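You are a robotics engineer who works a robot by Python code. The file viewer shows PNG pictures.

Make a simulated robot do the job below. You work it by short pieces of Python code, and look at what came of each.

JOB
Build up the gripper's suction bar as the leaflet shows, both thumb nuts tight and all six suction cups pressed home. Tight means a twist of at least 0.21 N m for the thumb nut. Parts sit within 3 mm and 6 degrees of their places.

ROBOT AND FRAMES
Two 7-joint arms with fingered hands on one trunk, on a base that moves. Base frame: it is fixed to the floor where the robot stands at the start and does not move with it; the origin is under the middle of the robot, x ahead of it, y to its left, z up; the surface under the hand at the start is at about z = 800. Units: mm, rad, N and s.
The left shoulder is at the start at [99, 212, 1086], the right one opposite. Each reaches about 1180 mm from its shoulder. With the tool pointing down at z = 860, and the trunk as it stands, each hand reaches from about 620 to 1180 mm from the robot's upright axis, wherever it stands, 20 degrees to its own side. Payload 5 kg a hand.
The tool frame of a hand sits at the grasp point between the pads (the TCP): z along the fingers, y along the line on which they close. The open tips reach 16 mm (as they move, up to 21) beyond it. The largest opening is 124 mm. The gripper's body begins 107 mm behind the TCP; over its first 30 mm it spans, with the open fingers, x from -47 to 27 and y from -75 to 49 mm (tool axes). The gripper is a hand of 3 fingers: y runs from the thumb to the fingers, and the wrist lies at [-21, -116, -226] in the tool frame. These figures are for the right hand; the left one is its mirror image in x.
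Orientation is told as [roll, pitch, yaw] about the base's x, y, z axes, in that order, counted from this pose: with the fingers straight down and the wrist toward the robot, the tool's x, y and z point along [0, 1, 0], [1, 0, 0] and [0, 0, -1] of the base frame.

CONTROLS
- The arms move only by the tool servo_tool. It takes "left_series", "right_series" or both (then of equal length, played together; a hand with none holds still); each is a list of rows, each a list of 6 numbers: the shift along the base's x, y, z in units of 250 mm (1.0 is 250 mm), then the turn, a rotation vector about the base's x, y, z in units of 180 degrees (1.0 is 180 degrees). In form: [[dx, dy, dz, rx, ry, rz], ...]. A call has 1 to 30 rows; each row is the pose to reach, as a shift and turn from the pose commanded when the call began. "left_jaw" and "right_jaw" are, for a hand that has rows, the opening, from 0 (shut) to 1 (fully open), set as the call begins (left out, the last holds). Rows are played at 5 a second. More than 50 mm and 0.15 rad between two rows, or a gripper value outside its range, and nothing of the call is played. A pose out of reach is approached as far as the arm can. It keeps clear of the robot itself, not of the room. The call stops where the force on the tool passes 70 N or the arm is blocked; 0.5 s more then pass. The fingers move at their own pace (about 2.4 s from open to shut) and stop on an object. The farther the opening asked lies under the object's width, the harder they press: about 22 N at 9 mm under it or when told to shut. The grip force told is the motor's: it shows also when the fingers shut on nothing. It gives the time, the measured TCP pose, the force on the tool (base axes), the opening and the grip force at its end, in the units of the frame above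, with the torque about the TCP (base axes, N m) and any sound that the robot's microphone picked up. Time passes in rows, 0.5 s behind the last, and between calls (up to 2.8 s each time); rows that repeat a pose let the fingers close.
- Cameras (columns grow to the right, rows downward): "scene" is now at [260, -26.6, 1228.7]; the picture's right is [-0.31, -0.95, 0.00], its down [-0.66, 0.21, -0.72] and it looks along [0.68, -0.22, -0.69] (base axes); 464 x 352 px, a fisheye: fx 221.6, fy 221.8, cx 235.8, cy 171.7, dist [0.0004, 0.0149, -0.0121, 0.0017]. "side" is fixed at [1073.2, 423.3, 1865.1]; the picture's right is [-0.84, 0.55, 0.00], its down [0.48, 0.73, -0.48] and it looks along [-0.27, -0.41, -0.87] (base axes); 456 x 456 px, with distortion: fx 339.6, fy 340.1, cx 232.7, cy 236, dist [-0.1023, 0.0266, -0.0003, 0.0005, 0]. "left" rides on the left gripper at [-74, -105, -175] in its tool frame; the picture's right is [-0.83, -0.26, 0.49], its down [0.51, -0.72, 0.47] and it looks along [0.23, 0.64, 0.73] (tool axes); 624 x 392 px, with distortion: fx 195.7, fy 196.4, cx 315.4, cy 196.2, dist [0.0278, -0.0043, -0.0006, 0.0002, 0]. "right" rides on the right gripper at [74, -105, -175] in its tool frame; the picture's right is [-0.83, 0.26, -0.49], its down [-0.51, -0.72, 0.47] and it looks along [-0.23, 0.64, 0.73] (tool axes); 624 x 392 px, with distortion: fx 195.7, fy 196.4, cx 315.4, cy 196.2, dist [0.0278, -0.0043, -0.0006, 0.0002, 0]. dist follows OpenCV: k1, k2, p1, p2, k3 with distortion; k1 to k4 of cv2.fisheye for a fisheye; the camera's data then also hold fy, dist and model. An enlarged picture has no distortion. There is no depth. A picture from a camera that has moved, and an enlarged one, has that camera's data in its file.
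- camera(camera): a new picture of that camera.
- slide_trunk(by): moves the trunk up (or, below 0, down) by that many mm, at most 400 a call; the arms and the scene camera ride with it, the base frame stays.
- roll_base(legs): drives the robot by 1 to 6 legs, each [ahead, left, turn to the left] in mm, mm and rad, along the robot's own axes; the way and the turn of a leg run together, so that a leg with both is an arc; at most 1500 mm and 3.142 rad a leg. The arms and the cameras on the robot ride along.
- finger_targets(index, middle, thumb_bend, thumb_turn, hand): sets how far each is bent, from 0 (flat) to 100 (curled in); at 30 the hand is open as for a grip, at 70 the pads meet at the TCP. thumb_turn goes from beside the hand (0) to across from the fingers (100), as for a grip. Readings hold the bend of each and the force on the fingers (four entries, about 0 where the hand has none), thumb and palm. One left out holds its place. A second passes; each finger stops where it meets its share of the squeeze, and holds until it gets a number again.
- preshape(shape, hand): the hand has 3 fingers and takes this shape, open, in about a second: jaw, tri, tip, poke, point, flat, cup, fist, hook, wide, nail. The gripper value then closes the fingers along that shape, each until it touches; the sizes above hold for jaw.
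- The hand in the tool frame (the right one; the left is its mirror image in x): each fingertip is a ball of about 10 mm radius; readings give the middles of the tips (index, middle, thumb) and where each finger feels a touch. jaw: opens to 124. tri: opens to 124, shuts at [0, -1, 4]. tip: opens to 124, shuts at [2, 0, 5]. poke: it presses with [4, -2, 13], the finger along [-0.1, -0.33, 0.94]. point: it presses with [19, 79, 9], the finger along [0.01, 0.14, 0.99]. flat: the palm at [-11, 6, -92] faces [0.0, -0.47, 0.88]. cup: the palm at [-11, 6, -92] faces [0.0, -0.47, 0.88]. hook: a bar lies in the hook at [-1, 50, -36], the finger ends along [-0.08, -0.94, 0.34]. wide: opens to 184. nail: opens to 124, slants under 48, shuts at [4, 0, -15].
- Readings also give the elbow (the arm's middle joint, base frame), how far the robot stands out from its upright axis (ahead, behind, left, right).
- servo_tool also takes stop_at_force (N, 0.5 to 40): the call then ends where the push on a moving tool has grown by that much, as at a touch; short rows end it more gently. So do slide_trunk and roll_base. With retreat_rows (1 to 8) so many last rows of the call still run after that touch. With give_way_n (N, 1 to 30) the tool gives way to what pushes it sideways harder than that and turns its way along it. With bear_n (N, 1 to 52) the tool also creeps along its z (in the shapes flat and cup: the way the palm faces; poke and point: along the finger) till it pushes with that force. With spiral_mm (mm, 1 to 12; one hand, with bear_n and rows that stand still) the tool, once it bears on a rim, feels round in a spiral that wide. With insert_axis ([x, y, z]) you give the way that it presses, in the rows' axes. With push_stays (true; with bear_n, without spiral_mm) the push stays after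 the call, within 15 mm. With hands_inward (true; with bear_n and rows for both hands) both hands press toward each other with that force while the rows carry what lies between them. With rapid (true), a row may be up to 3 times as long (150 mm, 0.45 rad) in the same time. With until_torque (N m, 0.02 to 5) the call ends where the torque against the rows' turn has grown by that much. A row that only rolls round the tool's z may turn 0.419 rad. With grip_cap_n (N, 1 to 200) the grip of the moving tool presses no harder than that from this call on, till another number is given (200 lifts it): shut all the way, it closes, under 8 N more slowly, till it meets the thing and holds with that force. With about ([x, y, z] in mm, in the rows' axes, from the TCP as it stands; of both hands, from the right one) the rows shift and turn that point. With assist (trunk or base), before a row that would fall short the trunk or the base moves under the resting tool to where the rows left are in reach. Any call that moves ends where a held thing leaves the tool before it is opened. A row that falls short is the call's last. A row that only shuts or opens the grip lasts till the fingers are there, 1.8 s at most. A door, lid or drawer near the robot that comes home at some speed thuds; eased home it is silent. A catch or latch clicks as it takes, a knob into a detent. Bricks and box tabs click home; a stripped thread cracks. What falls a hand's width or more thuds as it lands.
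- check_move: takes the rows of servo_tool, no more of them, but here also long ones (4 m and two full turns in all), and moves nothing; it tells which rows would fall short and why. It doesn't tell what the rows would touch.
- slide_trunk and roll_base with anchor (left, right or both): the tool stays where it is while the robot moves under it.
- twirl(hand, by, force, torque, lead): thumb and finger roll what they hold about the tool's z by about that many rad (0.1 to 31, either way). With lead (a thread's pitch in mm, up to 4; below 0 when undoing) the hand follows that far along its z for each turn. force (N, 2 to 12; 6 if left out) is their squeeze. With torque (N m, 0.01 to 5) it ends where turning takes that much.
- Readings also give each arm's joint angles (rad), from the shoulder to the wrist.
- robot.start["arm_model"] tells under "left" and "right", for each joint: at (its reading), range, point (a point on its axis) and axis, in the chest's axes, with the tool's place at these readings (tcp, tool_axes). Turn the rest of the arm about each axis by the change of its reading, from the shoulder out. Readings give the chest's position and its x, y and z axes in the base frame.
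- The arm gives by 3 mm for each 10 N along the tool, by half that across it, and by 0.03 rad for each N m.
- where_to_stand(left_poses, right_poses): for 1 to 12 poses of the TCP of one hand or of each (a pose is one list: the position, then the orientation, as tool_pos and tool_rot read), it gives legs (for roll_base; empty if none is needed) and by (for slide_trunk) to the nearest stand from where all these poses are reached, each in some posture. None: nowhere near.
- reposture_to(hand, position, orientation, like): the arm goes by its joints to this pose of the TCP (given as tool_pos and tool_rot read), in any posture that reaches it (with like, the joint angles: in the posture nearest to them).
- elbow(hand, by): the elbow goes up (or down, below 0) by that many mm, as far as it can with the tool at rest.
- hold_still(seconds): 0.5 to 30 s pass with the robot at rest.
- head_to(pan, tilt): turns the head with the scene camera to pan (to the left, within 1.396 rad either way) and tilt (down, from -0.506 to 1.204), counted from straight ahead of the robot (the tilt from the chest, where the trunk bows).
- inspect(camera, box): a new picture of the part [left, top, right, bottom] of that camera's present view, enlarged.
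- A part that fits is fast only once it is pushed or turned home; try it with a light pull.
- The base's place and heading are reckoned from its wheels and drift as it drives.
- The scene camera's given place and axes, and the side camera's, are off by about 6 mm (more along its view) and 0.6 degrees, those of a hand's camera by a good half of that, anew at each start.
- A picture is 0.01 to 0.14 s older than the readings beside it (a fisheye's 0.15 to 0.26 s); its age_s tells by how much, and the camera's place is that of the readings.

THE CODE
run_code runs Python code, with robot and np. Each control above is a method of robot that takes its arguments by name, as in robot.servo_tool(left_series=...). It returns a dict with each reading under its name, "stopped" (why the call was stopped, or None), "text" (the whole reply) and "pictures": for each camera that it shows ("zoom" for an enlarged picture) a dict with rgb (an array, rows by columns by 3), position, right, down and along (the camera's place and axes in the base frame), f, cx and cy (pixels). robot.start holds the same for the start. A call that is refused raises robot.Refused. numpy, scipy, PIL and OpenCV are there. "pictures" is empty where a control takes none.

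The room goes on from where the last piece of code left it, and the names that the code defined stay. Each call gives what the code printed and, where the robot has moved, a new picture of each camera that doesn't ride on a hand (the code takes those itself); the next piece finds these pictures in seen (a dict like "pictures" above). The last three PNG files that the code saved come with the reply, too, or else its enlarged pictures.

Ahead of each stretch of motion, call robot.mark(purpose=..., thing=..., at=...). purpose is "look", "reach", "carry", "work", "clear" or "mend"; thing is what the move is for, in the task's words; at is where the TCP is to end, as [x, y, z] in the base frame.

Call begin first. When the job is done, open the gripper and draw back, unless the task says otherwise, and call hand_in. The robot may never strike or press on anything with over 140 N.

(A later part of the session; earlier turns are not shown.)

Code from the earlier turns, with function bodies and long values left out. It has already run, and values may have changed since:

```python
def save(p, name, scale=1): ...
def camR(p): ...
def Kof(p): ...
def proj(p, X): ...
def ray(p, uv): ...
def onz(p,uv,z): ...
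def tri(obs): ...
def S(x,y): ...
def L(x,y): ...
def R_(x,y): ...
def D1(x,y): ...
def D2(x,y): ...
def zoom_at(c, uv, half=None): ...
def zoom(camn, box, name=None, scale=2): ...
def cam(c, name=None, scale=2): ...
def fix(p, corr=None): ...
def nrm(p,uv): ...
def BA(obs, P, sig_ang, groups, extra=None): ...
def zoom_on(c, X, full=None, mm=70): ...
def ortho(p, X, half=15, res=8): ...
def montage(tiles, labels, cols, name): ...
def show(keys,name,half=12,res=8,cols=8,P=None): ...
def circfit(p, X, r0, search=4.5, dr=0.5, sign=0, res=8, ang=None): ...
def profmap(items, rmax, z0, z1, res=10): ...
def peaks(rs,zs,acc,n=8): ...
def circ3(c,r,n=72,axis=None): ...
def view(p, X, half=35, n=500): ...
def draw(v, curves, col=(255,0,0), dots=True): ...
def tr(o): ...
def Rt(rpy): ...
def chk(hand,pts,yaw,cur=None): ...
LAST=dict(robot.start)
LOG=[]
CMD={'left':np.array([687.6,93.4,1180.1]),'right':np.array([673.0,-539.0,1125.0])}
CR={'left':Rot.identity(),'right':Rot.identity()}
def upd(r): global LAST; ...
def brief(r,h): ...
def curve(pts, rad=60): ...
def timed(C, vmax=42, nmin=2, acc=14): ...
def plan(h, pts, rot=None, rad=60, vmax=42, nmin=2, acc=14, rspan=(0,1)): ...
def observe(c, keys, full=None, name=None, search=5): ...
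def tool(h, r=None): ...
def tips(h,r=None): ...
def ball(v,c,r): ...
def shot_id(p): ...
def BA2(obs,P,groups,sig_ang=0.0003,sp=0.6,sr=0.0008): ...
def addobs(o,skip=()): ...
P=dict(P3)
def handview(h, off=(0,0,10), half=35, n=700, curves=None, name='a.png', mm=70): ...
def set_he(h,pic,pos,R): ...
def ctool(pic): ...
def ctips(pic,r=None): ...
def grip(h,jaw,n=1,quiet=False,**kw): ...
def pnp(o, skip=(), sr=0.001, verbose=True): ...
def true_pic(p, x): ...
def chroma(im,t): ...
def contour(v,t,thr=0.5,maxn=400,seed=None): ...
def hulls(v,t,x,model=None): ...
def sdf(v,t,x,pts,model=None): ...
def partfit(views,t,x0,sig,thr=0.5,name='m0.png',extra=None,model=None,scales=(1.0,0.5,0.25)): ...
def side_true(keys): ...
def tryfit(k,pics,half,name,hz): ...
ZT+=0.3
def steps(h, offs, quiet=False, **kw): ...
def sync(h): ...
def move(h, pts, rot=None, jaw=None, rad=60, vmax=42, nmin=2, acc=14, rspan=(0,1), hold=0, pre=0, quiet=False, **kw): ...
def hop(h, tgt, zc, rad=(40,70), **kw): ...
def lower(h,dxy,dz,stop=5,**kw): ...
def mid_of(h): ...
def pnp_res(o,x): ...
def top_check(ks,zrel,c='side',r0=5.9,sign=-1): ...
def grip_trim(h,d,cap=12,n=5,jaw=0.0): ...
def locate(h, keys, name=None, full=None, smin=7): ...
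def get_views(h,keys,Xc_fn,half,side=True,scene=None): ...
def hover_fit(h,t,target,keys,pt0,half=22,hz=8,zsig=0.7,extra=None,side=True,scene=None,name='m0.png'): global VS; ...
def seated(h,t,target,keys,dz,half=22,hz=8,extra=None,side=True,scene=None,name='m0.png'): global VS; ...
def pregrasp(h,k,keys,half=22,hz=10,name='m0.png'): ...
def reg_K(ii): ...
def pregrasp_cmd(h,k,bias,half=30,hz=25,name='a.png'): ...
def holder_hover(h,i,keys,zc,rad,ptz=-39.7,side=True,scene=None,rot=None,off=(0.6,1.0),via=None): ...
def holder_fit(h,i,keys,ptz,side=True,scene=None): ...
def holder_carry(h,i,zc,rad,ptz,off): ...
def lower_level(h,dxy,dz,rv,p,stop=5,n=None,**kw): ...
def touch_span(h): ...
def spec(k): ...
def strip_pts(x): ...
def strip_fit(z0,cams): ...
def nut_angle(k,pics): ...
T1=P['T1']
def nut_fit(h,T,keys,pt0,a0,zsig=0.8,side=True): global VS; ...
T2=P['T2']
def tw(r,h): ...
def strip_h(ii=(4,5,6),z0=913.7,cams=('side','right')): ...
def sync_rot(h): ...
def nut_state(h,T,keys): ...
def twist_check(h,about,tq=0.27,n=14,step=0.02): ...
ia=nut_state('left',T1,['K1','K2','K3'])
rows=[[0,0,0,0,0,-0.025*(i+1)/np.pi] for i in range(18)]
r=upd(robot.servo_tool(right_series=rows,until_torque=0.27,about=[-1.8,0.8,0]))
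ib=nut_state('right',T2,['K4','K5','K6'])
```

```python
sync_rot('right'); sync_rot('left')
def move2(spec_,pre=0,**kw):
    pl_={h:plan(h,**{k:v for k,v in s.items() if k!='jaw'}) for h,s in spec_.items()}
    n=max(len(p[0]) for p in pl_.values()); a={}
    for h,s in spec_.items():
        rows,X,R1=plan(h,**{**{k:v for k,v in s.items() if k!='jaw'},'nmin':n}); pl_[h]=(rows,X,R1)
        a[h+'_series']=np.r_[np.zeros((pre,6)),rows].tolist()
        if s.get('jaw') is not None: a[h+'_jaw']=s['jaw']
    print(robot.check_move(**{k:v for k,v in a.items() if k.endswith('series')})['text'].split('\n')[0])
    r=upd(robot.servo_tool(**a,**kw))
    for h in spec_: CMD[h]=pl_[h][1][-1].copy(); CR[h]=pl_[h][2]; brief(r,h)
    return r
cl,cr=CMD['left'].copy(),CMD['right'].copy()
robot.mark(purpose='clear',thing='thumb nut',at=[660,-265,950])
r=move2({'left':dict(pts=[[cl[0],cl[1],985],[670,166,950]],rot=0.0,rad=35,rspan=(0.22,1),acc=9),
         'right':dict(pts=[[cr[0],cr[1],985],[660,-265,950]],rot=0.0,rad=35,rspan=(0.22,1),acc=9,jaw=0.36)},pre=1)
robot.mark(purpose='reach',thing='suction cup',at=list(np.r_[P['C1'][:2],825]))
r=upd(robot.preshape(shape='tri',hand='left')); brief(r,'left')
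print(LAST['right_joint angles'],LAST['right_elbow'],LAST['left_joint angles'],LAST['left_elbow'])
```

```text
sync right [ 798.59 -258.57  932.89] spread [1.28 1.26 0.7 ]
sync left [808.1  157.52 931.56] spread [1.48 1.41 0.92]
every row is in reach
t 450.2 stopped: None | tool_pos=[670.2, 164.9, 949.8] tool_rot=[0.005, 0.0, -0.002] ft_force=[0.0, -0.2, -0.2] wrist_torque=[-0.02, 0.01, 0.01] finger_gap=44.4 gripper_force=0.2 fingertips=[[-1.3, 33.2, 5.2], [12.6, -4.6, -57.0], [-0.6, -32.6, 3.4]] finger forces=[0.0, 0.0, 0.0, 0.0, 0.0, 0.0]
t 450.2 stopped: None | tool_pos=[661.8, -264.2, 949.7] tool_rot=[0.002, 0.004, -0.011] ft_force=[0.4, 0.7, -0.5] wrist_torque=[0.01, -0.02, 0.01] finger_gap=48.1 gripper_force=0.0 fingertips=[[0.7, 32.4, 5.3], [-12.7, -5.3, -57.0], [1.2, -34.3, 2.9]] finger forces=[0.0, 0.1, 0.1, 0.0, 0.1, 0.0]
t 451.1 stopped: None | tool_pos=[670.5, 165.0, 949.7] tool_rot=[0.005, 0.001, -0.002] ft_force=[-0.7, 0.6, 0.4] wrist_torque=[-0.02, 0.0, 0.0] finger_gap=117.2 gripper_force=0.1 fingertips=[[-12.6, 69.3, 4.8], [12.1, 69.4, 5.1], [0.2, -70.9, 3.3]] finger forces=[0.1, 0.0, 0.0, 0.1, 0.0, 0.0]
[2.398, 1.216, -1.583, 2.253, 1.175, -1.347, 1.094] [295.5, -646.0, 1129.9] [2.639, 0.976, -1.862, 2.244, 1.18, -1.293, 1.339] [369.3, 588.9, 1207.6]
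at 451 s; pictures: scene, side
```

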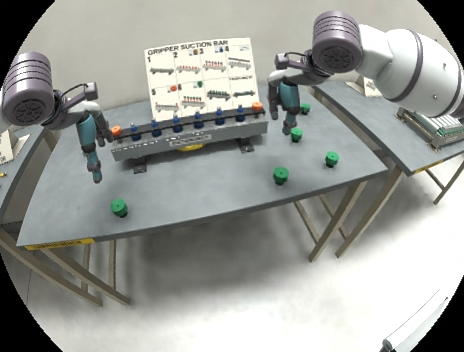

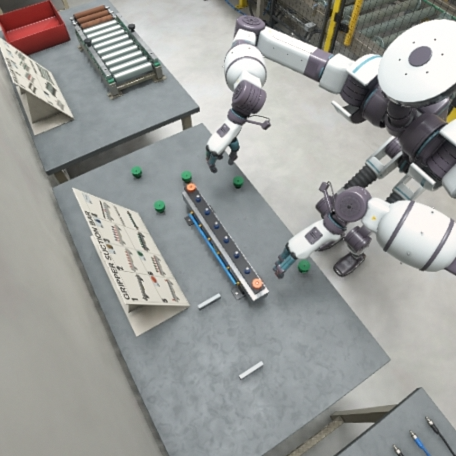

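```python
tgt=np.r_[P['C1'][:2]+[0.2,0.2],ZT+27.0]
r=move('left',[[tgt[0],tgt[1],915],tgt],rad=45,jaw=0.45,acc=7)
pt=pregrasp_cmd('left','C1',np.array([-0.2,-0.1,-0.2]),half=36,hz=22)
```

```text
rows 10 dt 4.4 t 455.5 stopped: None | tool_pos=[614.5, 166.1, 825.9] tool_rot=[0.003, -0.002, -0.002] ft_force=[-0.2, -1.0, -0.3] wrist_torque=[0.0, -0.01, 0.03] finger_gap=55.5 gripper_force=0.1 fingertips=[[-11.3, 37.1, 5.5], [12.8, 37.0, 4.5], [0.6, -38.5, 3.6]] finger forces=[0.1, 0.1, 0.0, 0.0, 0.0, 0.0]
part-map [ 0.06 -0.15  0.01] part-tool [  0.06  -0.25 -26.79]
at 456 s; pictures: scene, side, a.png
```

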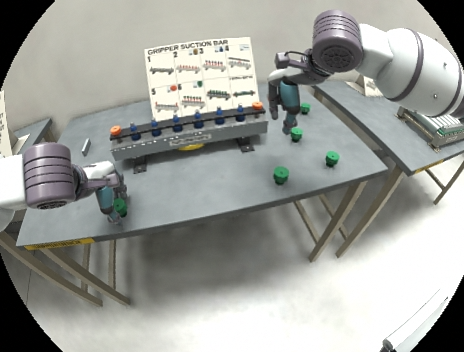

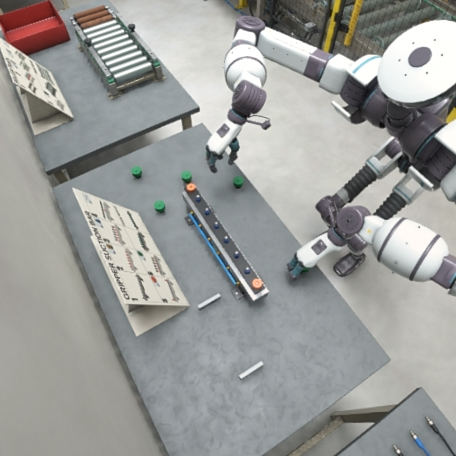

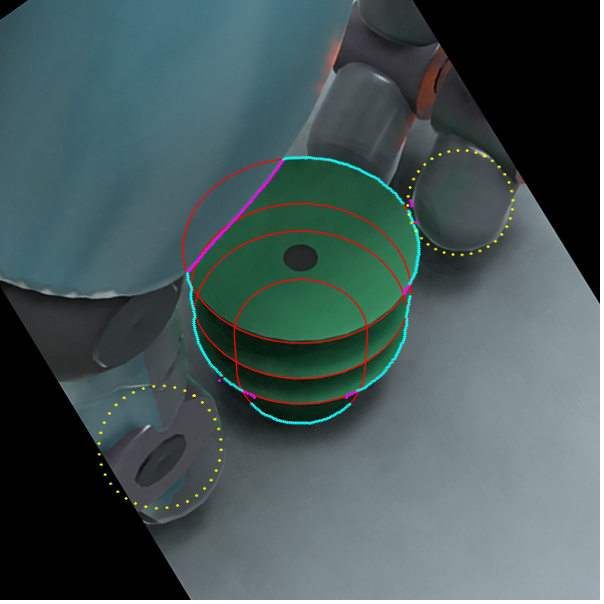

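```python
r=grip('left',0.0,grip_cap_n=22); print(r['left_touch'],r['chest position'],r['left_elbow'])
def cup_view(h,x,Xc,half=36):
    return view(true_pic(zoom_on(h,Xc,cam(h),mm=2*half+16),x),Xc,half,560)
full=cam('left'); xb=np.r_[0,0,0,CMD['left']+[-0.2,-0.1,-0.2]-ctool(full)[0]]
X0=np.r_[P['C1'][:2],ZT]; vs=[cup_view('left',xb,X0+[0,0,20]),view(zoom_on('side',X0+[0,0,20],cam('side'),mm=88),X0+[0,0,20],36,560),view(zoom_on('scene',X0+[0,0,20],cam('scene'),mm=88),X0+[0,0,20],36,560)]
xx,_=partfit(vs[:2],'C',np.r_[X0,0,0],[3,3,.5,.08,.08],thr=0.3,name=None); print(xx[:3]-X0,np.degrees(xx[3:]))
_,T=partfit(vs,'C',xx,[.01]*3+[1e-4]*2,thr=0.3)
```

```text
t 457.0 stopped: None | tool_pos=[614.7, 166.1, 826.2] tool_rot=[0.003, -0.002, -0.002] ft_force=[0.3, 0.1, 0.4] wrist_torque=[-0.01, -0.01, 0.01] finger_gap=30.5 gripper_force=15.7 fingertips=[[-11.6, 22.6, 4.8], [11.4, 21.5, 5.3], [-0.4, -28.1, 2.5]] finger forces=[4.4, 5.0, 0.0, 0.0, 9.9, 0.1]
[[-8.6, 17.0, 4.7], [8.0, 15.9, 3.9], [-1.4, -19.6, 3.1]] [83.5, 0.6, 1099.6] [374.2, 599.9, 1155.4]
[-0.68 -0.15 -0.01] [-0.02  0.88]
at 457 s; pictures: scene, side, m0.png
```

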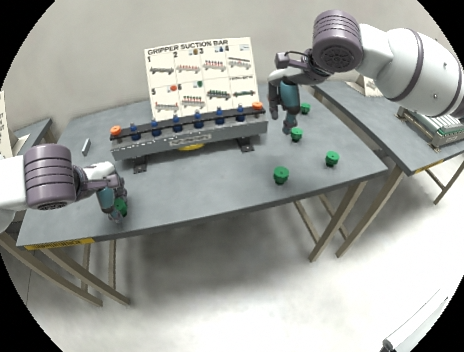

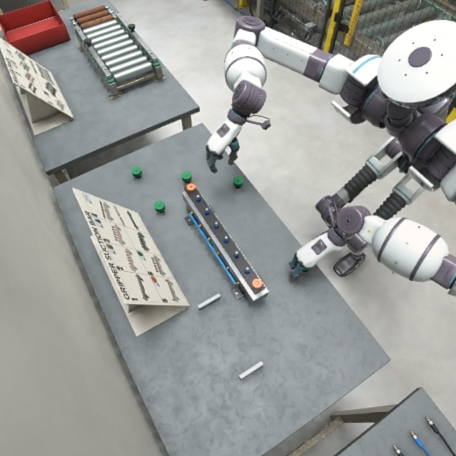

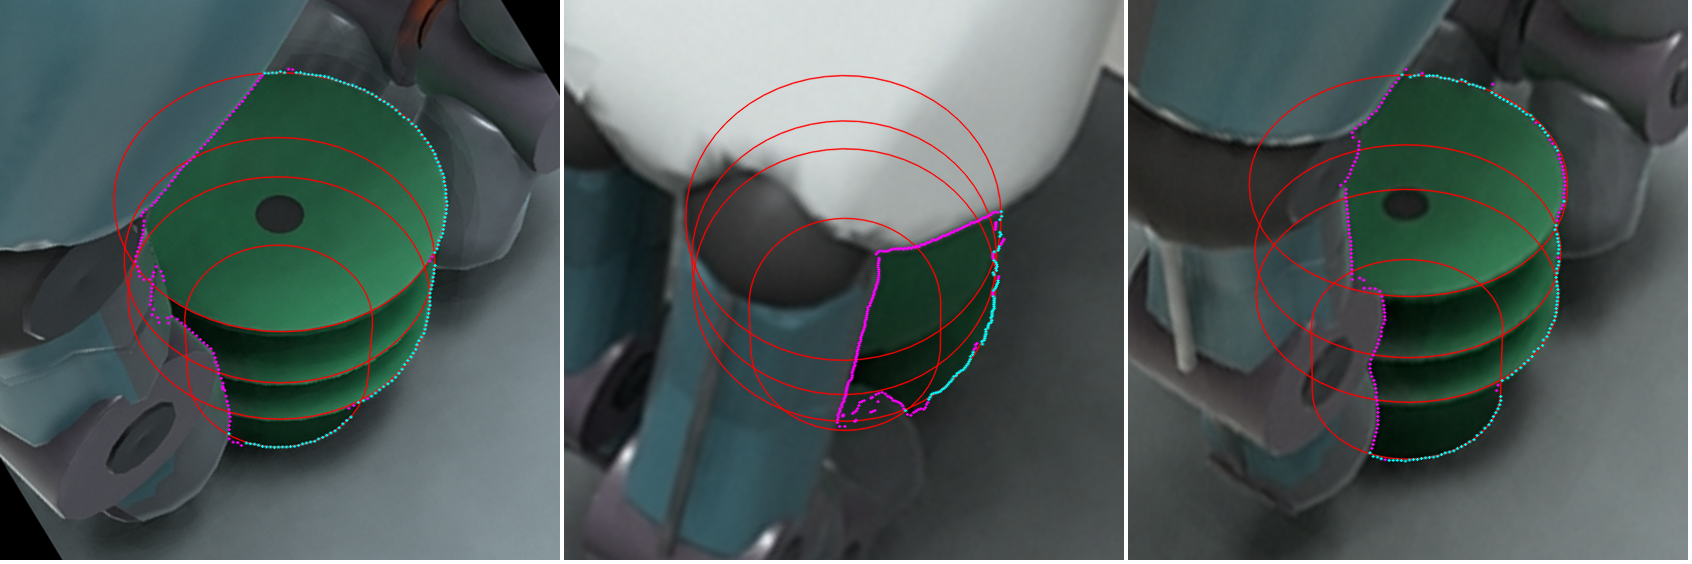

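```python
def cup_carry(h,i,pt,bias,zc=988,rad=(85,16),via=None,**kw):
    K=P['K%d'%i]; tgt=np.r_[K[:2]-pt[:2]-bias[:2],K[2]+5-pt[2]-bias[2]]
    robot.mark(purpose='carry',thing='suction cup',at=list(tgt-[0,0,17]))
    if via is None: return hop(h,tgt,zc,rad=rad,acc=9,vmax=40,hold=1,**kw)
    return move(h,list(via)+[[tgt[0],tgt[1],zc],tgt],rad=list(rad),acc=9,vmax=40,hold=1,**kw)
def cup_fit(h,i,keys,pt,zsig=0.6,scene=None,side=True):
    K=P['K%d'%i]
    return hover_fit(h,'C',K,keys,np.array(pt,float),half=38,hz=14,zsig=zsig,extra=[circ3(K,3.7),circ3(K-[0,0,11.5],7.0)],scene=scene,side=side)
pt=np.array([-0.8,-0.3,-26.8])
r=cup_carry('left',1,pt,np.array([0.4,0.1,0.0]))
xx,tl=cup_fit('left',1,['K2','K3','K4','K5','K6'],pt,scene=['C2','C3','C4','K4','K5'])
```

```text
rows 15 dt 3.2 t 460.2 stopped: None | tool_pos=[809.5, 103.6, 967.1] tool_rot=[0.003, 0.0, -0.002] ft_force=[-0.1, 0.3, -0.6] wrist_torque=[0.0, 0.05, -0.04] finger_gap=27.4 gripper_force=21.6 fingertips=[[-11.6, 22.6, 4.8], [11.4, 21.5, 5.3], [-1.5, -27.4, 3.6]] finger forces=[9.8, 11.8, 0.0, 0.0, 20.5, 0.0]
K2 [0.09 0.31] r3.59 s16.6 | K3 [0.09 0.84] r3.68 s17.8 | K4 [0.16 1.06] r3.68 s14.8 | K5 [0.53 0.75] r4.13 s12.4 | 
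pnp [ 0.  0. -0.] [-0.72 -0.47  1.23] {'K2': 0.06, 'K3': 0.1, 'K4': 0.04}
C2 [-0.09 -0.28] r20.01 s7.9 | C3 [ 0.38 -0.22] r19.98 s8.7 | C4 [-0.16 -0.53] r19.89 s7.2 | K4 [-0.66 -0.16] r3.56 s8.5 | K5 [ 0.   -0.41] r3.65 s7.7 | 
pnp [ 0.03  0.   -0.  ] [-0.17  0.28  0.32] {'C2': 0.07, 'C3': 0.29, 'C4': 0.29, 'K4': 0.2, 'K5': 0.16}
true-CMD [ 0.71 -0.32  0.19] part-target [ 1.13 -0.72  5.15] tilt [-0.35  0.75] part-tool [  0.02  -0.6  -26.84]
at 460 s; pictures: scene, side, m0.png
```

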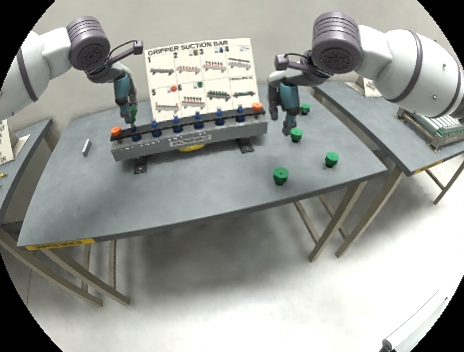

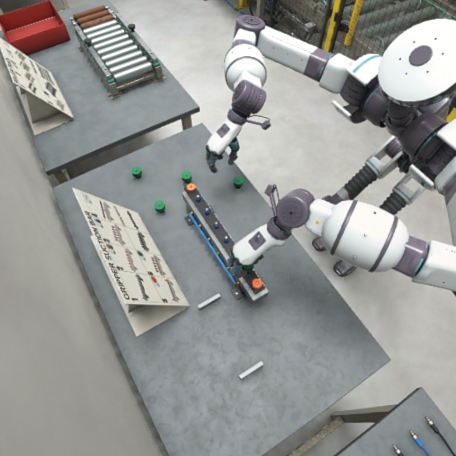

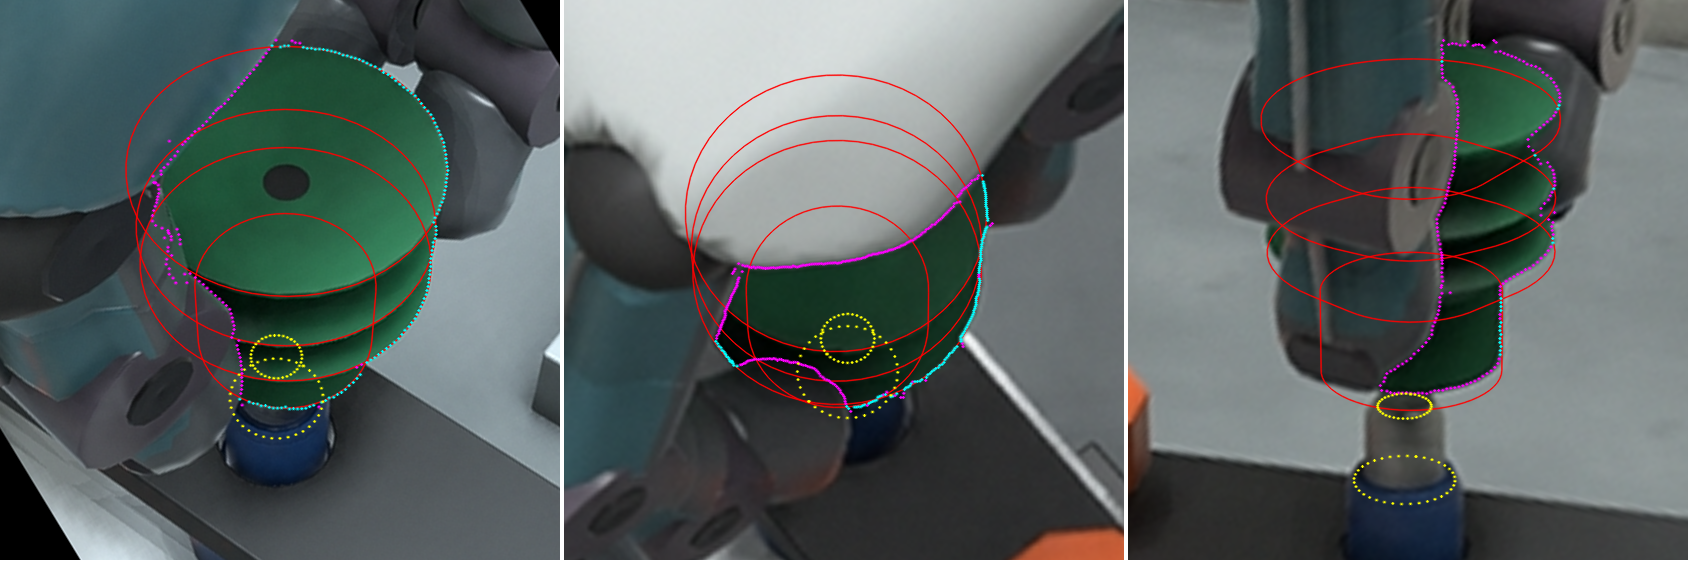

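```python
d=np.array([-1.1,0.7,0])
r=steps('left',[d+[0,0,-a] for a in (1.5,3.5,5.5,7,8.5,10,11.5,13,14.5,16,17)],stop_at_force=6)
if r['stopped']: sync('left')
xx,tl=cup_fit('left',1,['K2','K3','K4','K5','K6'],xx[:3]-tl)
```

```text
t 462.8 stopped: None | tool_pos=[808.3, 104.5, 953.0] tool_rot=[0.001, -0.002, -0.004] ft_force=[-0.3, -0.5, 5.0] wrist_torque=[0.04, -0.03, 0.01] finger_gap=27.6 gripper_force=22.0 fingertips=[[-11.6, 22.6, 4.8], [11.4, 21.5, 5.3], [-1.5, -27.4, 3.6]] finger forces=[10.1, 12.5, 0.0, 0.0, 20.6, 0.0]
   mean None touch [[-8.7, 18.2, 5.0], [8.9, 16.2, 5.2], [-2.5, -19.2, 2.4]] cmd [807.83 105.32 951.04]
K2 [0.16 1.22] r3.65 s16.9 | K3 [0.19 1.47] r3.68 s17.0 | K4 [0.16 1.41] r3.74 s14.1 | K5 [0.5  0.69] r4.19 s12.5 | 
pnp [-0.  0.  0.] [-0.33 -1.29  0.3 ] {'K2': 0.05, 'K3': 0.11, 'K4': 0.05}
true-CMD [ 0.47 -0.35  1.87] part-target [ -0.14  -0.22 -10.01] tilt [-0.6   0.74] part-tool [  0.09  -0.78 -26.68]
at 463 s; pictures: scene, side, m0.png
```

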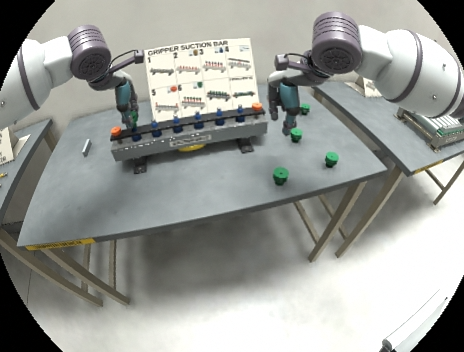

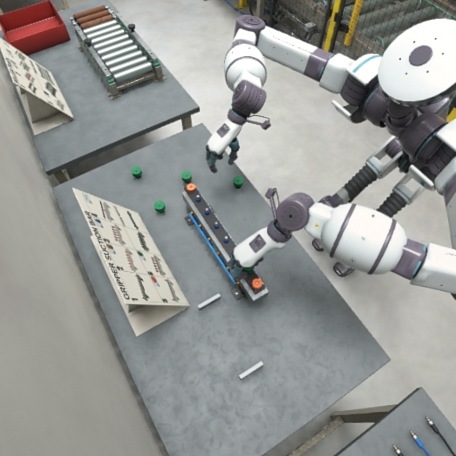

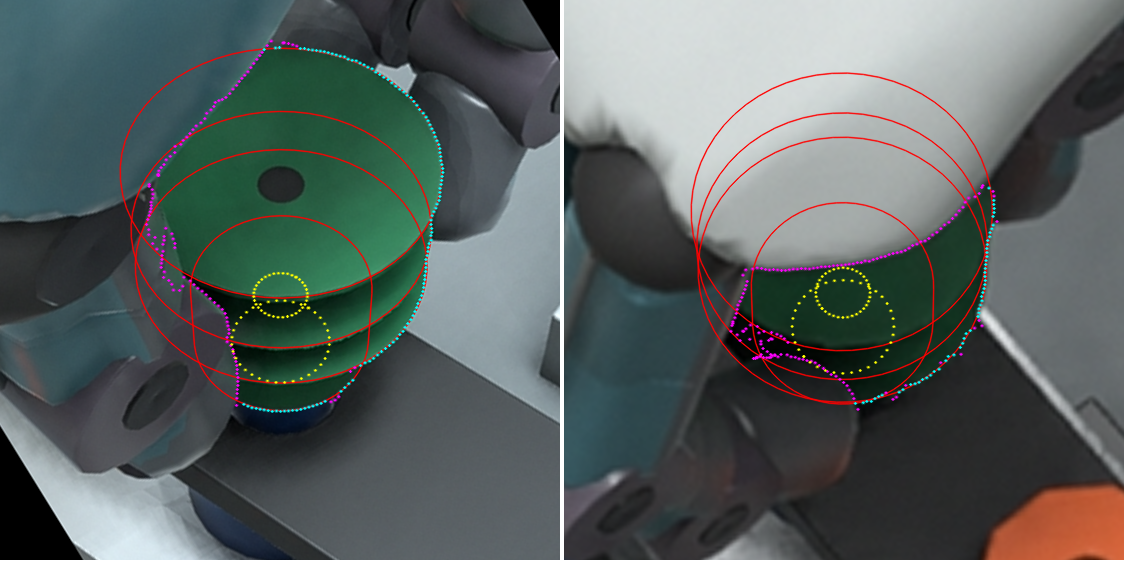

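```python
robot.mark(purpose='work',thing='suction cup',at=list(CMD['left']))
r=steps('left',[[0,0,-a] for a in (1.3,2.6,3.9,5.2,5.2,5.2)],stop_at_force=22)
if r['stopped']: sync('left')
xx,tl=cup_fit('left',1,['K2','K3','K4','K5','K6'],xx[:3]-tl,zsig=1.5,scene=['C2','C3','C4','K4','K5'])
```

```text
t 464.2 stopped: None | tool_pos=[808.4, 104.6, 952.5] tool_rot=[0.0, -0.004, -0.004] ft_force=[0.2, -1.6, 11.2] wrist_torque=[-0.04, 0.03, 0.0] finger_gap=28.0 gripper_force=22.0 fingertips=[[-11.6, 22.6, 4.8], [11.7, 20.9, 4.7], [-0.9, -27.6, 3.1]] finger forces=[11.9, 12.6, 0.1, 0.0, 22.0, 0.0]
   mean [1.14, -1.28, 11.15] touch [[-9.4, 16.5, 3.9], [8.3, 14.5, 3.4], [-1.5, -19.1, 2.1]] cmd [807.83 105.32 945.84]
K2 [0.16 1.19] r3.65 s17.0 | K3 [0.16 1.41] r3.68 s17.0 | K4 [0.16 1.38] r3.74 s14.0 | K5 [0.53 0.66] r4.19 s12.1 | 
pnp [-0.  0. -0.] [-0.32 -1.24  0.3 ] {'K2': 0.04, 'K3': 0.08, 'K4': 0.04}
C2 [ 0.03 -0.06] r20.04 s7.9 | C3 [0.44 0.  ] r20.04 s8.6 | C4 [-0.12 -0.22] r19.98 s7.1 | K4 [-0.91 -0.03] r3.56 s8.0 | K5 [-0.25 -0.09] r3.50 s8.2 | 
pnp [ 0.04 -0.01 -0.01] [-0.45  0.12  0.51] {'C2': 0.04, 'C3': 0.22, 'C4': 0.26, 'K4': 0.18, 'K5': 0.11}
true-CMD [ 0.56 -0.25  6.63] part-target [-0.14 -0.03 -9.81] tilt [-0.17  0.28] part-tool [ -0.01  -0.68 -26.04]
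at 464 s; pictures: scene, side, m0.png
```

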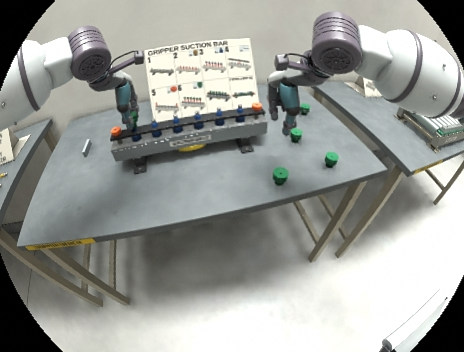

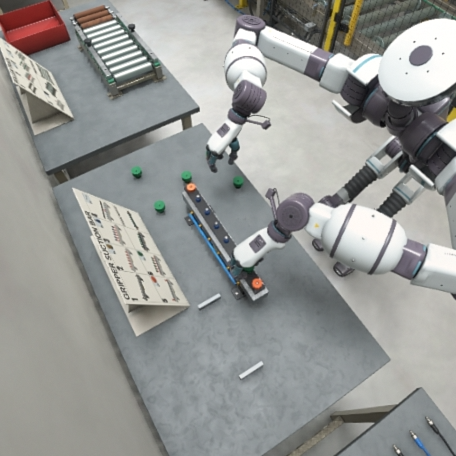

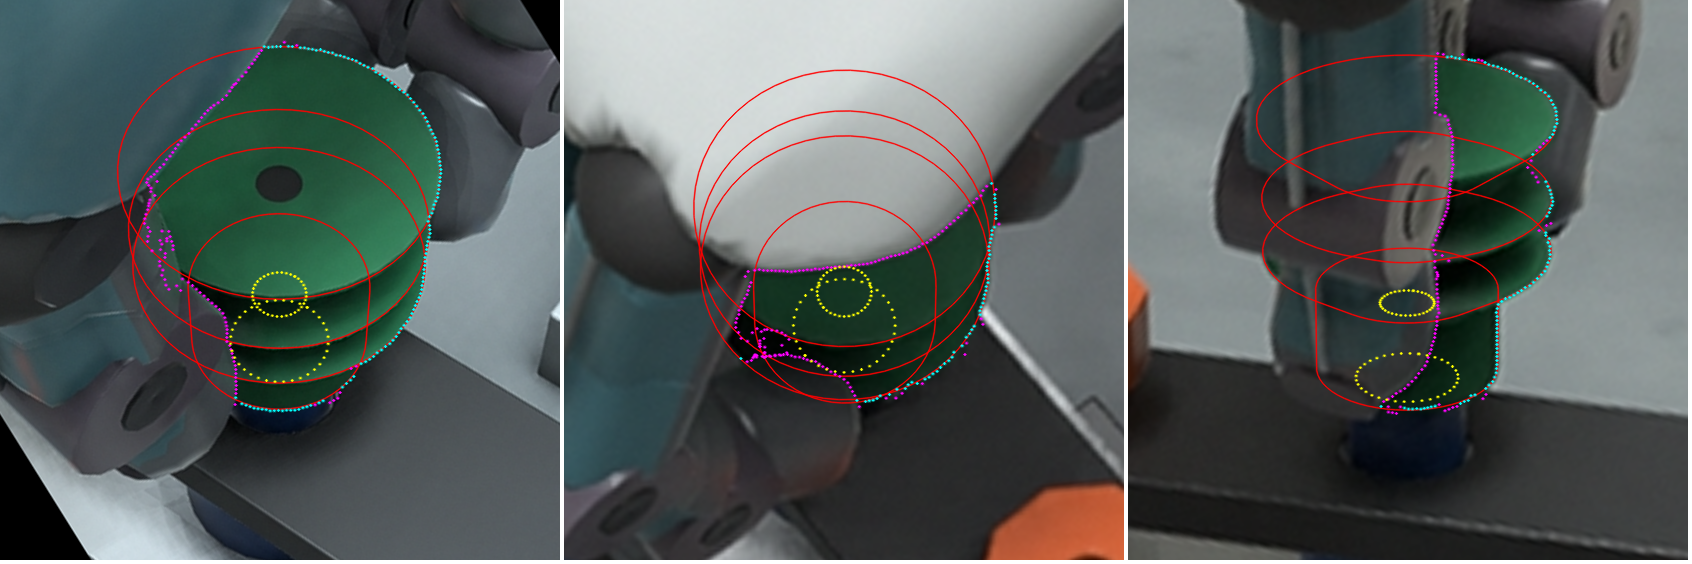

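```python
r=upd(robot.servo_tool(left_series=[[0]*6]*6,bear_n=24)); brief(r,'left'); print(r.get('left_mean force'),r.get('left_touch'))
print({k:v for k,v in r.items() if k not in robot.start and not k.startswith(('left','right'))})
sync('left')
xx,tl=cup_fit('left',1,['K2','K3','K4','K5','K6'],xx[:3]-tl,zsig=1.5,scene=['C2','C3','C4','K4','K5'])
```

```text
t 465.6 stopped: None | tool_pos=[806.7, 104.9, 951.2] tool_rot=[-0.001, -0.011, -0.001] ft_force=[0.9, 0.8, 24.9] wrist_torque=[-0.02, 0.1, 0.0] finger_gap=29.1 gripper_force=22.1 fingertips=[[-11.6, 23.9, 3.6], [11.4, 20.4, 3.8], [0.0, -26.6, 3.3]] finger forces=[12.6, 14.3, 0.0, 0.1, 24.0, 0.0]
[0.63, -0.27, 20.95] [[-8.5, 17.3, 3.8], [9.3, 15.6, 4.2], [-1.3, -18.8, 3.3]]
{}
sync left [807.77 105.07 937.9 ] spread [2.17 1.67 1.37]
K2 [0.38 1.5 ] r3.71 s17.1 | K3 [0.31 1.56] r3.71 s17.3 | K4 [0.28 1.38] r3.77 s14.1 | K5 [0.59 0.66] r4.19 s12.2 | 
pnp [-0.01  0.    0.01] [-0.22 -1.51 -0.18] {'K2': 0.05, 'K3': 0.09, 'K4': 0.05}
C2 [ 0.03 -0.12] r20.01 s7.8 | C3 [ 0.5  -0.12] r20.01 s8.6 | C4 [ 0.03 -0.34] r20.04 s7.1 | K4 [-0.59 -0.09] r3.59 s7.9 | K5 [-0.16 -0.16] r3.59 s8.2 | 
pnp [ 0.03 -0.   -0.01] [-0.37  0.16  0.42] {'C2': 0.08, 'C3': 0.23, 'C4': 0.23, 'K4': 0.13, 'K5': 0.07}
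true-CMD [ 0.53 -0.19 13.78] part-target [-0.28 -0.12 -9.74] tilt [-0.28  0.63] part-tool [ -0.05  -0.57 -25.18]
at 466 s; pictures: scene, side, m0.png
```

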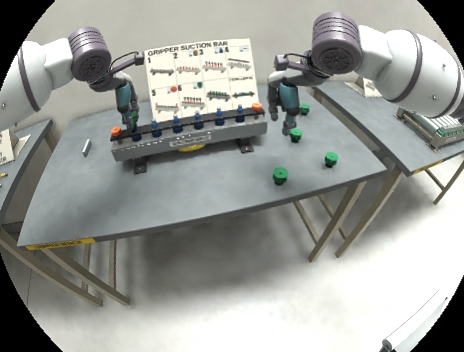

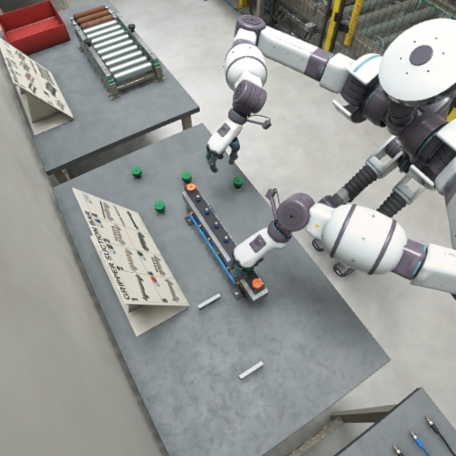

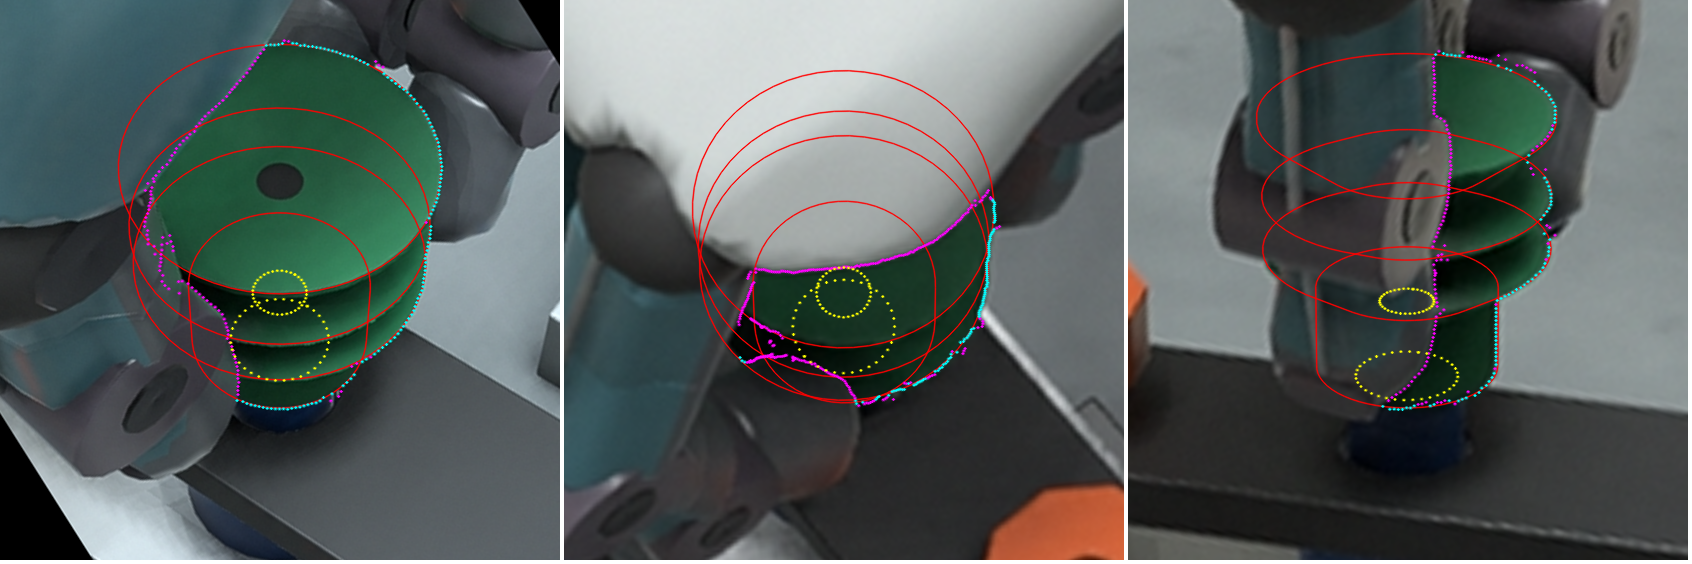

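```python
for l in LOG:
    for line in l['text'].split('\n'):
        if any(w in line.lower() for w in ('sound','click','thud','crack','heard')): print(l['time_s'],line)
r=steps('left',[[0,0,a] for a in (6,11,14.5,17,19,20.5,20.5,20.5)])
xx,tl=cup_fit('left',1,['K2','K3','K4','K5','K6'],np.array([0,-0.6,-27]),zsig=3,scene=['C2','C3','C4','K4','K5'])
```

```text
462.8 heard: snap
t 467.8 stopped: None | tool_pos=[807.2, 105.2, 959.3] tool_rot=[0.003, -0.002, -0.002] ft_force=[-0.5, -0.3, -0.8] wrist_torque=[0.0, 0.0, -0.03] finger_gap=27.7 gripper_force=22.0 fingertips=[[-12.5, 23.2, 4.8], [12.0, 22.0, 4.9], [0.1, -26.6, 4.4]] finger forces=[10.8, 11.6, 0.0, 0.0, 20.0, 0.0]
   mean [-0.29, -0.41, -0.92] touch [[-9.1, 16.3, 4.0], [7.9, 15.9, 4.0], [-0.9, -18.6, 3.9]] cmd [807.77 105.07 958.4 ]
K2 [0.31 0.53] r3.68 s17.2 | K3 [0.28 0.59] r3.68 s16.9 | K4 [0.19 0.41] r3.74 s14.5 | K5 [ 0.44 -0.47] r4.19 s12.2 | 
pnp [-0.    0.    0.01] [-0.16 -0.56 -0.2 ] {'K2': 0.05, 'K3': 0.09, 'K4': 0.07}
C2 [-0.22 -0.41] r20.04 s8.0 | C3 [ 0.31 -0.5 ] r20.07 s8.7 | C4 [-0.06 -0.78] r19.92 s7.3 | K4 [-0.53 -0.22] r3.59 s8.1 | K5 [ 0.06 -0.44] r3.56 s8.2 | 
pnp [ 0.03  0.   -0.01] [0.16 0.25 0.12] {'C2': 0.1, 'C3': 0.27, 'C4': 0.27, 'K4': 0.17, 'K5': 0.13}
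true-CMD [0.71 0.49 0.56] part-target [-0.4   0.28 -3.17] tilt [-0.52  0.47] part-tool [ -0.35  -0.85 -25.89]
at 468 s; pictures: scene, side, m0.png
```

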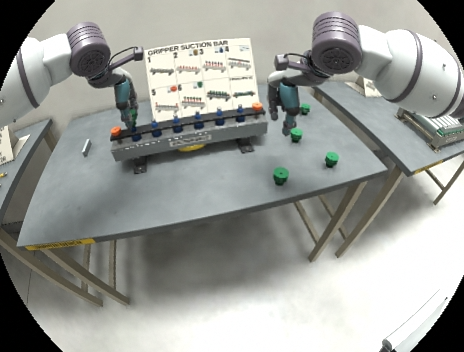

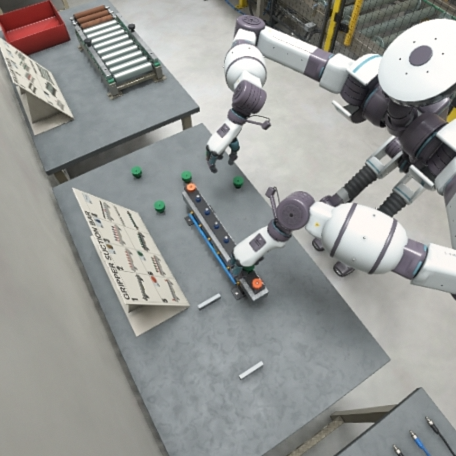

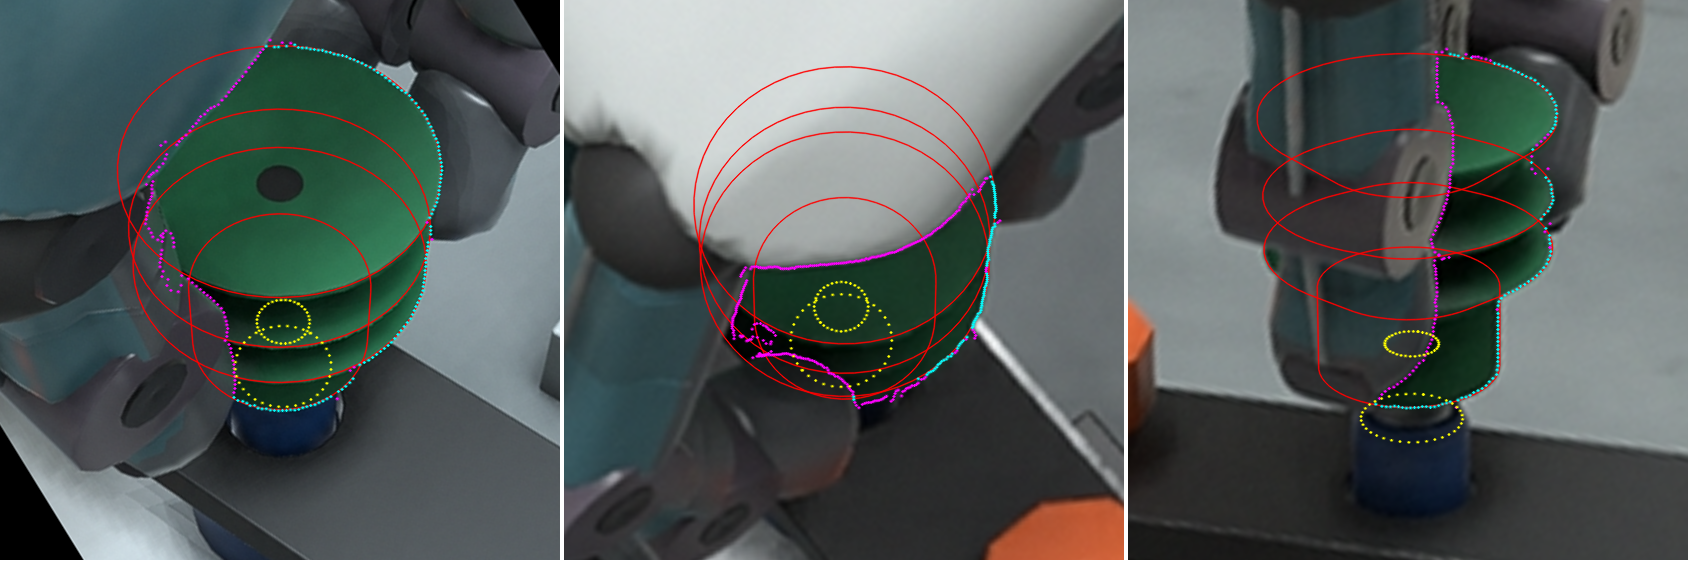

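```python
_brief=brief
def brief(r,h):
    _brief(r,h)
    if r.get('heard'): print('   HEARD',r['heard'])
robot.mark(purpose='mend',thing='suction cup',at=[CMD['left'][0],CMD['left'][1],950.0])
z0=CMD['left'][2]
r=steps('left',[[0,0,3],[0.1,-0.1,6.5],[0.2,-0.2,7.5]]); print([l for l in r['text'].split('\n') if 'heard' in l])
z0=CMD['left'][2]
r=steps('left',[[0,0,z-z0] for z in (964,961.5,959.5,957.5,955.5,953.5,952,950.5,949.5,949.5,949.5)],stop_at_force=15); print([l for l in r['text'].split('\n') if 'heard' in l])
if r['stopped']: sync('left')
xx,tl=cup_fit('left',1,['K2','K3','K4','K5','K6'],np.array([0,-0.6,-26]),zsig=1.5,scene=['C2','C3','C4','K4','K5'])
```

```text
t 468.6 stopped: None | tool_pos=[808.5, 104.8, 966.9] tool_rot=[0.003, -0.002, -0.002] ft_force=[0.0, 0.2, 0.9] wrist_torque=[0.02, -0.02, -0.01] finger_gap=27.7 gripper_force=22.3 fingertips=[[-12.5, 23.2, 4.8], [12.0, 22.0, 4.9], [0.1, -26.6, 4.4]] finger forces=[10.8, 11.6, 0.0, 0.1, 20.0, 0.0]
   mean None touch [[-9.0, 16.9, 4.1], [8.4, 16.2, 4.1], [0.2, -19.5, 2.6]] cmd [807.97 104.87 965.9 ]
[]
t 471.0 stopped: None | tool_pos=[808.0, 105.1, 951.5] tool_rot=[0.002, -0.006, -0.002] ft_force=[-0.6, -0.7, 4.4] wrist_torque=[-0.03, -0.06, 0.02] finger_gap=28.4 gripper_force=22.0 fingertips=[[-11.5, 22.7, 5.6], [13.2, 20.5, 4.2], [-0.9, -26.4, 3.8]] finger forces=[10.1, 11.6, 0.1, 0.0, 21.0, 0.1]
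   HEARD snap
   mean [-0.21, -0.07, 3.95] touch [[-9.2, 16.8, 4.7], [9.1, 16.4, 4.1], [-1.8, -19.6, 2.9]] cmd [807.97 104.87 949.5 ]
['heard: snap']
K2 [0.56 2.03] r3.68 s16.9 | K3 [0.53 2.06] r3.71 s17.2 | K4 [0.47 1.84] r3.77 s14.5 | K5 [0.78 0.97] r4.22 s12.3 | 
pnp [-0.01  0.    0.01] [-0.37 -2.03 -0.28] {'K2': 0.04, 'K3': 0.09, 'K4': 0.06}
C2 [ 0.25 -0.06] r20.07 s8.0 | C3 [ 0.09 -0.28] r19.98 s8.5 | C4 [ 0.09 -0.34] r20.01 s7.1 | K4 [-0.41 -0.06] r3.62 s7.9 | K5 [-0.19 -0.28] r3.53 s8.4 | 
pnp [ 0.03 -0.01  0.02] [-0.29 -0.06  0.19] {'C2': 0.19, 'C3': 0.06, 'C4': 0.1, 'K4': 0.16, 'K5': 0.12}
true-CMD [0.55 0.02 2.8 ] part-target [-0.05 -0.05 -9.96] tilt [-0.15  0.64] part-tool [ -0.04  -0.51 -26.01]
at 471 s; pictures: scene, side, m0.png
```

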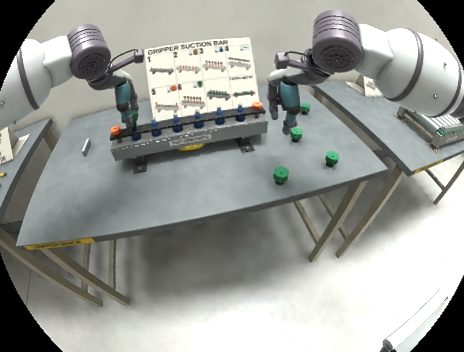

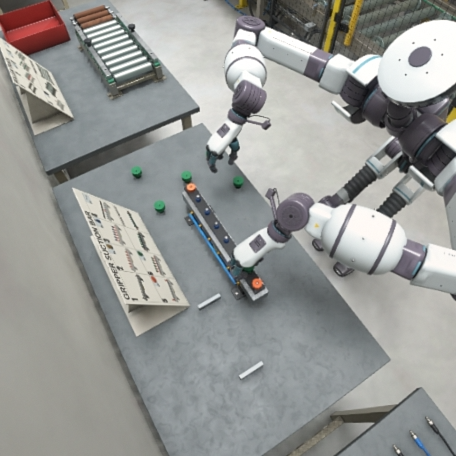

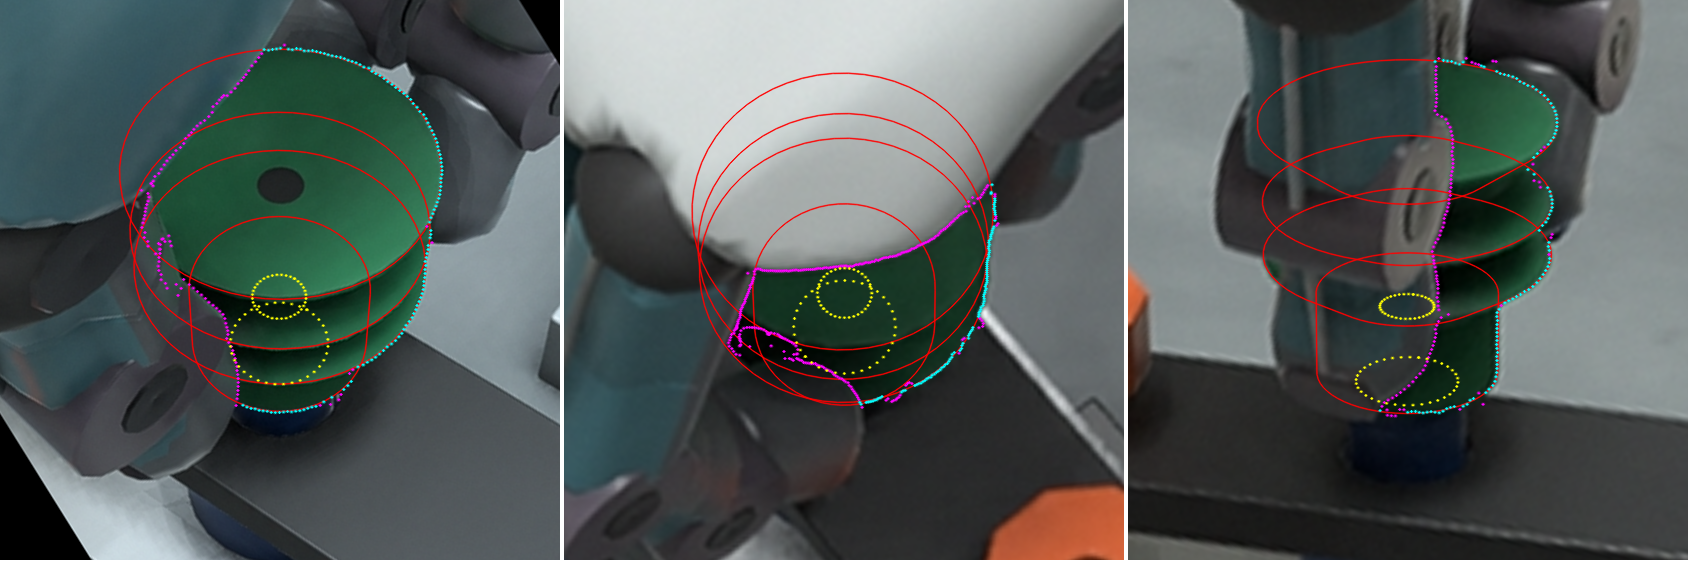

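```python
robot.mark(purpose='work',thing='suction cup',at=list(CMD['left']+[0,0,4]))
r=steps('left',[[0,0,a] for a in (2,3.3,4.0,4.0,4.0,4.0)])
xx,tl=cup_fit('left',1,['K2','K3','K4','K5','K6'],np.array([0,-0.6,-26.3]),zsig=1.5,scene=['C2','C3','C4','K4','K5'])
```

```text
t 472.3 stopped: None | tool_pos=[808.3, 105.3, 951.8] tool_rot=[0.003, -0.004, -0.004] ft_force=[-1.2, -2.3, -2.9] wrist_torque=[-0.01, -0.08, -0.04] finger_gap=28.3 gripper_force=22.2 fingertips=[[-11.5, 22.7, 5.6], [13.2, 20.5, 4.2], [-0.9, -26.4, 3.8]] finger forces=[10.3, 10.4, 0.1, 0.0, 20.5, 0.0]
   mean [-0.6, -1.19, -2.4] touch [[-8.8, 16.7, 5.0], [8.9, 14.9, 3.9], [-1.6, -18.5, 2.5]] cmd [807.97 104.87 953.5 ]
K2 [0.84 1.94] r3.65 s16.4 | K3 [0.75 2.03] r3.68 s16.7 | K4 [0.69 1.94] r3.77 s14.5 | K5 [0.59 1.5 ] r3.89 s12.1 | 
pnp [-0.    0.    0.03] [-0.54 -2.06 -0.39] {'K2': 0.12, 'K3': 0.12, 'K4': 0.13, 'K5': 0.16}
C2 [ 0.16 -0.28] r20.01 s8.1 | C3 [ 0.28 -0.38] r19.98 s8.6 | C4 [ 0.41 -0.44] r19.83 s7.2 | K4 [-0.31 -0.22] r3.59 s8.5 | K5 [ 0.06 -0.53] r3.53 s8.1 | 
pnp [ 0.02  0.01 -0.01] [-0.26  0.34  0.32] {'C2': 0.07, 'C3': 0.01, 'C4': 0.1, 'K4': 0.17, 'K5': 0.19}
true-CMD [ 0.76  0.18 -0.84] part-target [-0.08 -0.04 -9.88] tilt [-0.15  0.55] part-tool [ -0.28  -0.66 -26.29]
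at 472 s; pictures: scene, side, m0.png
```

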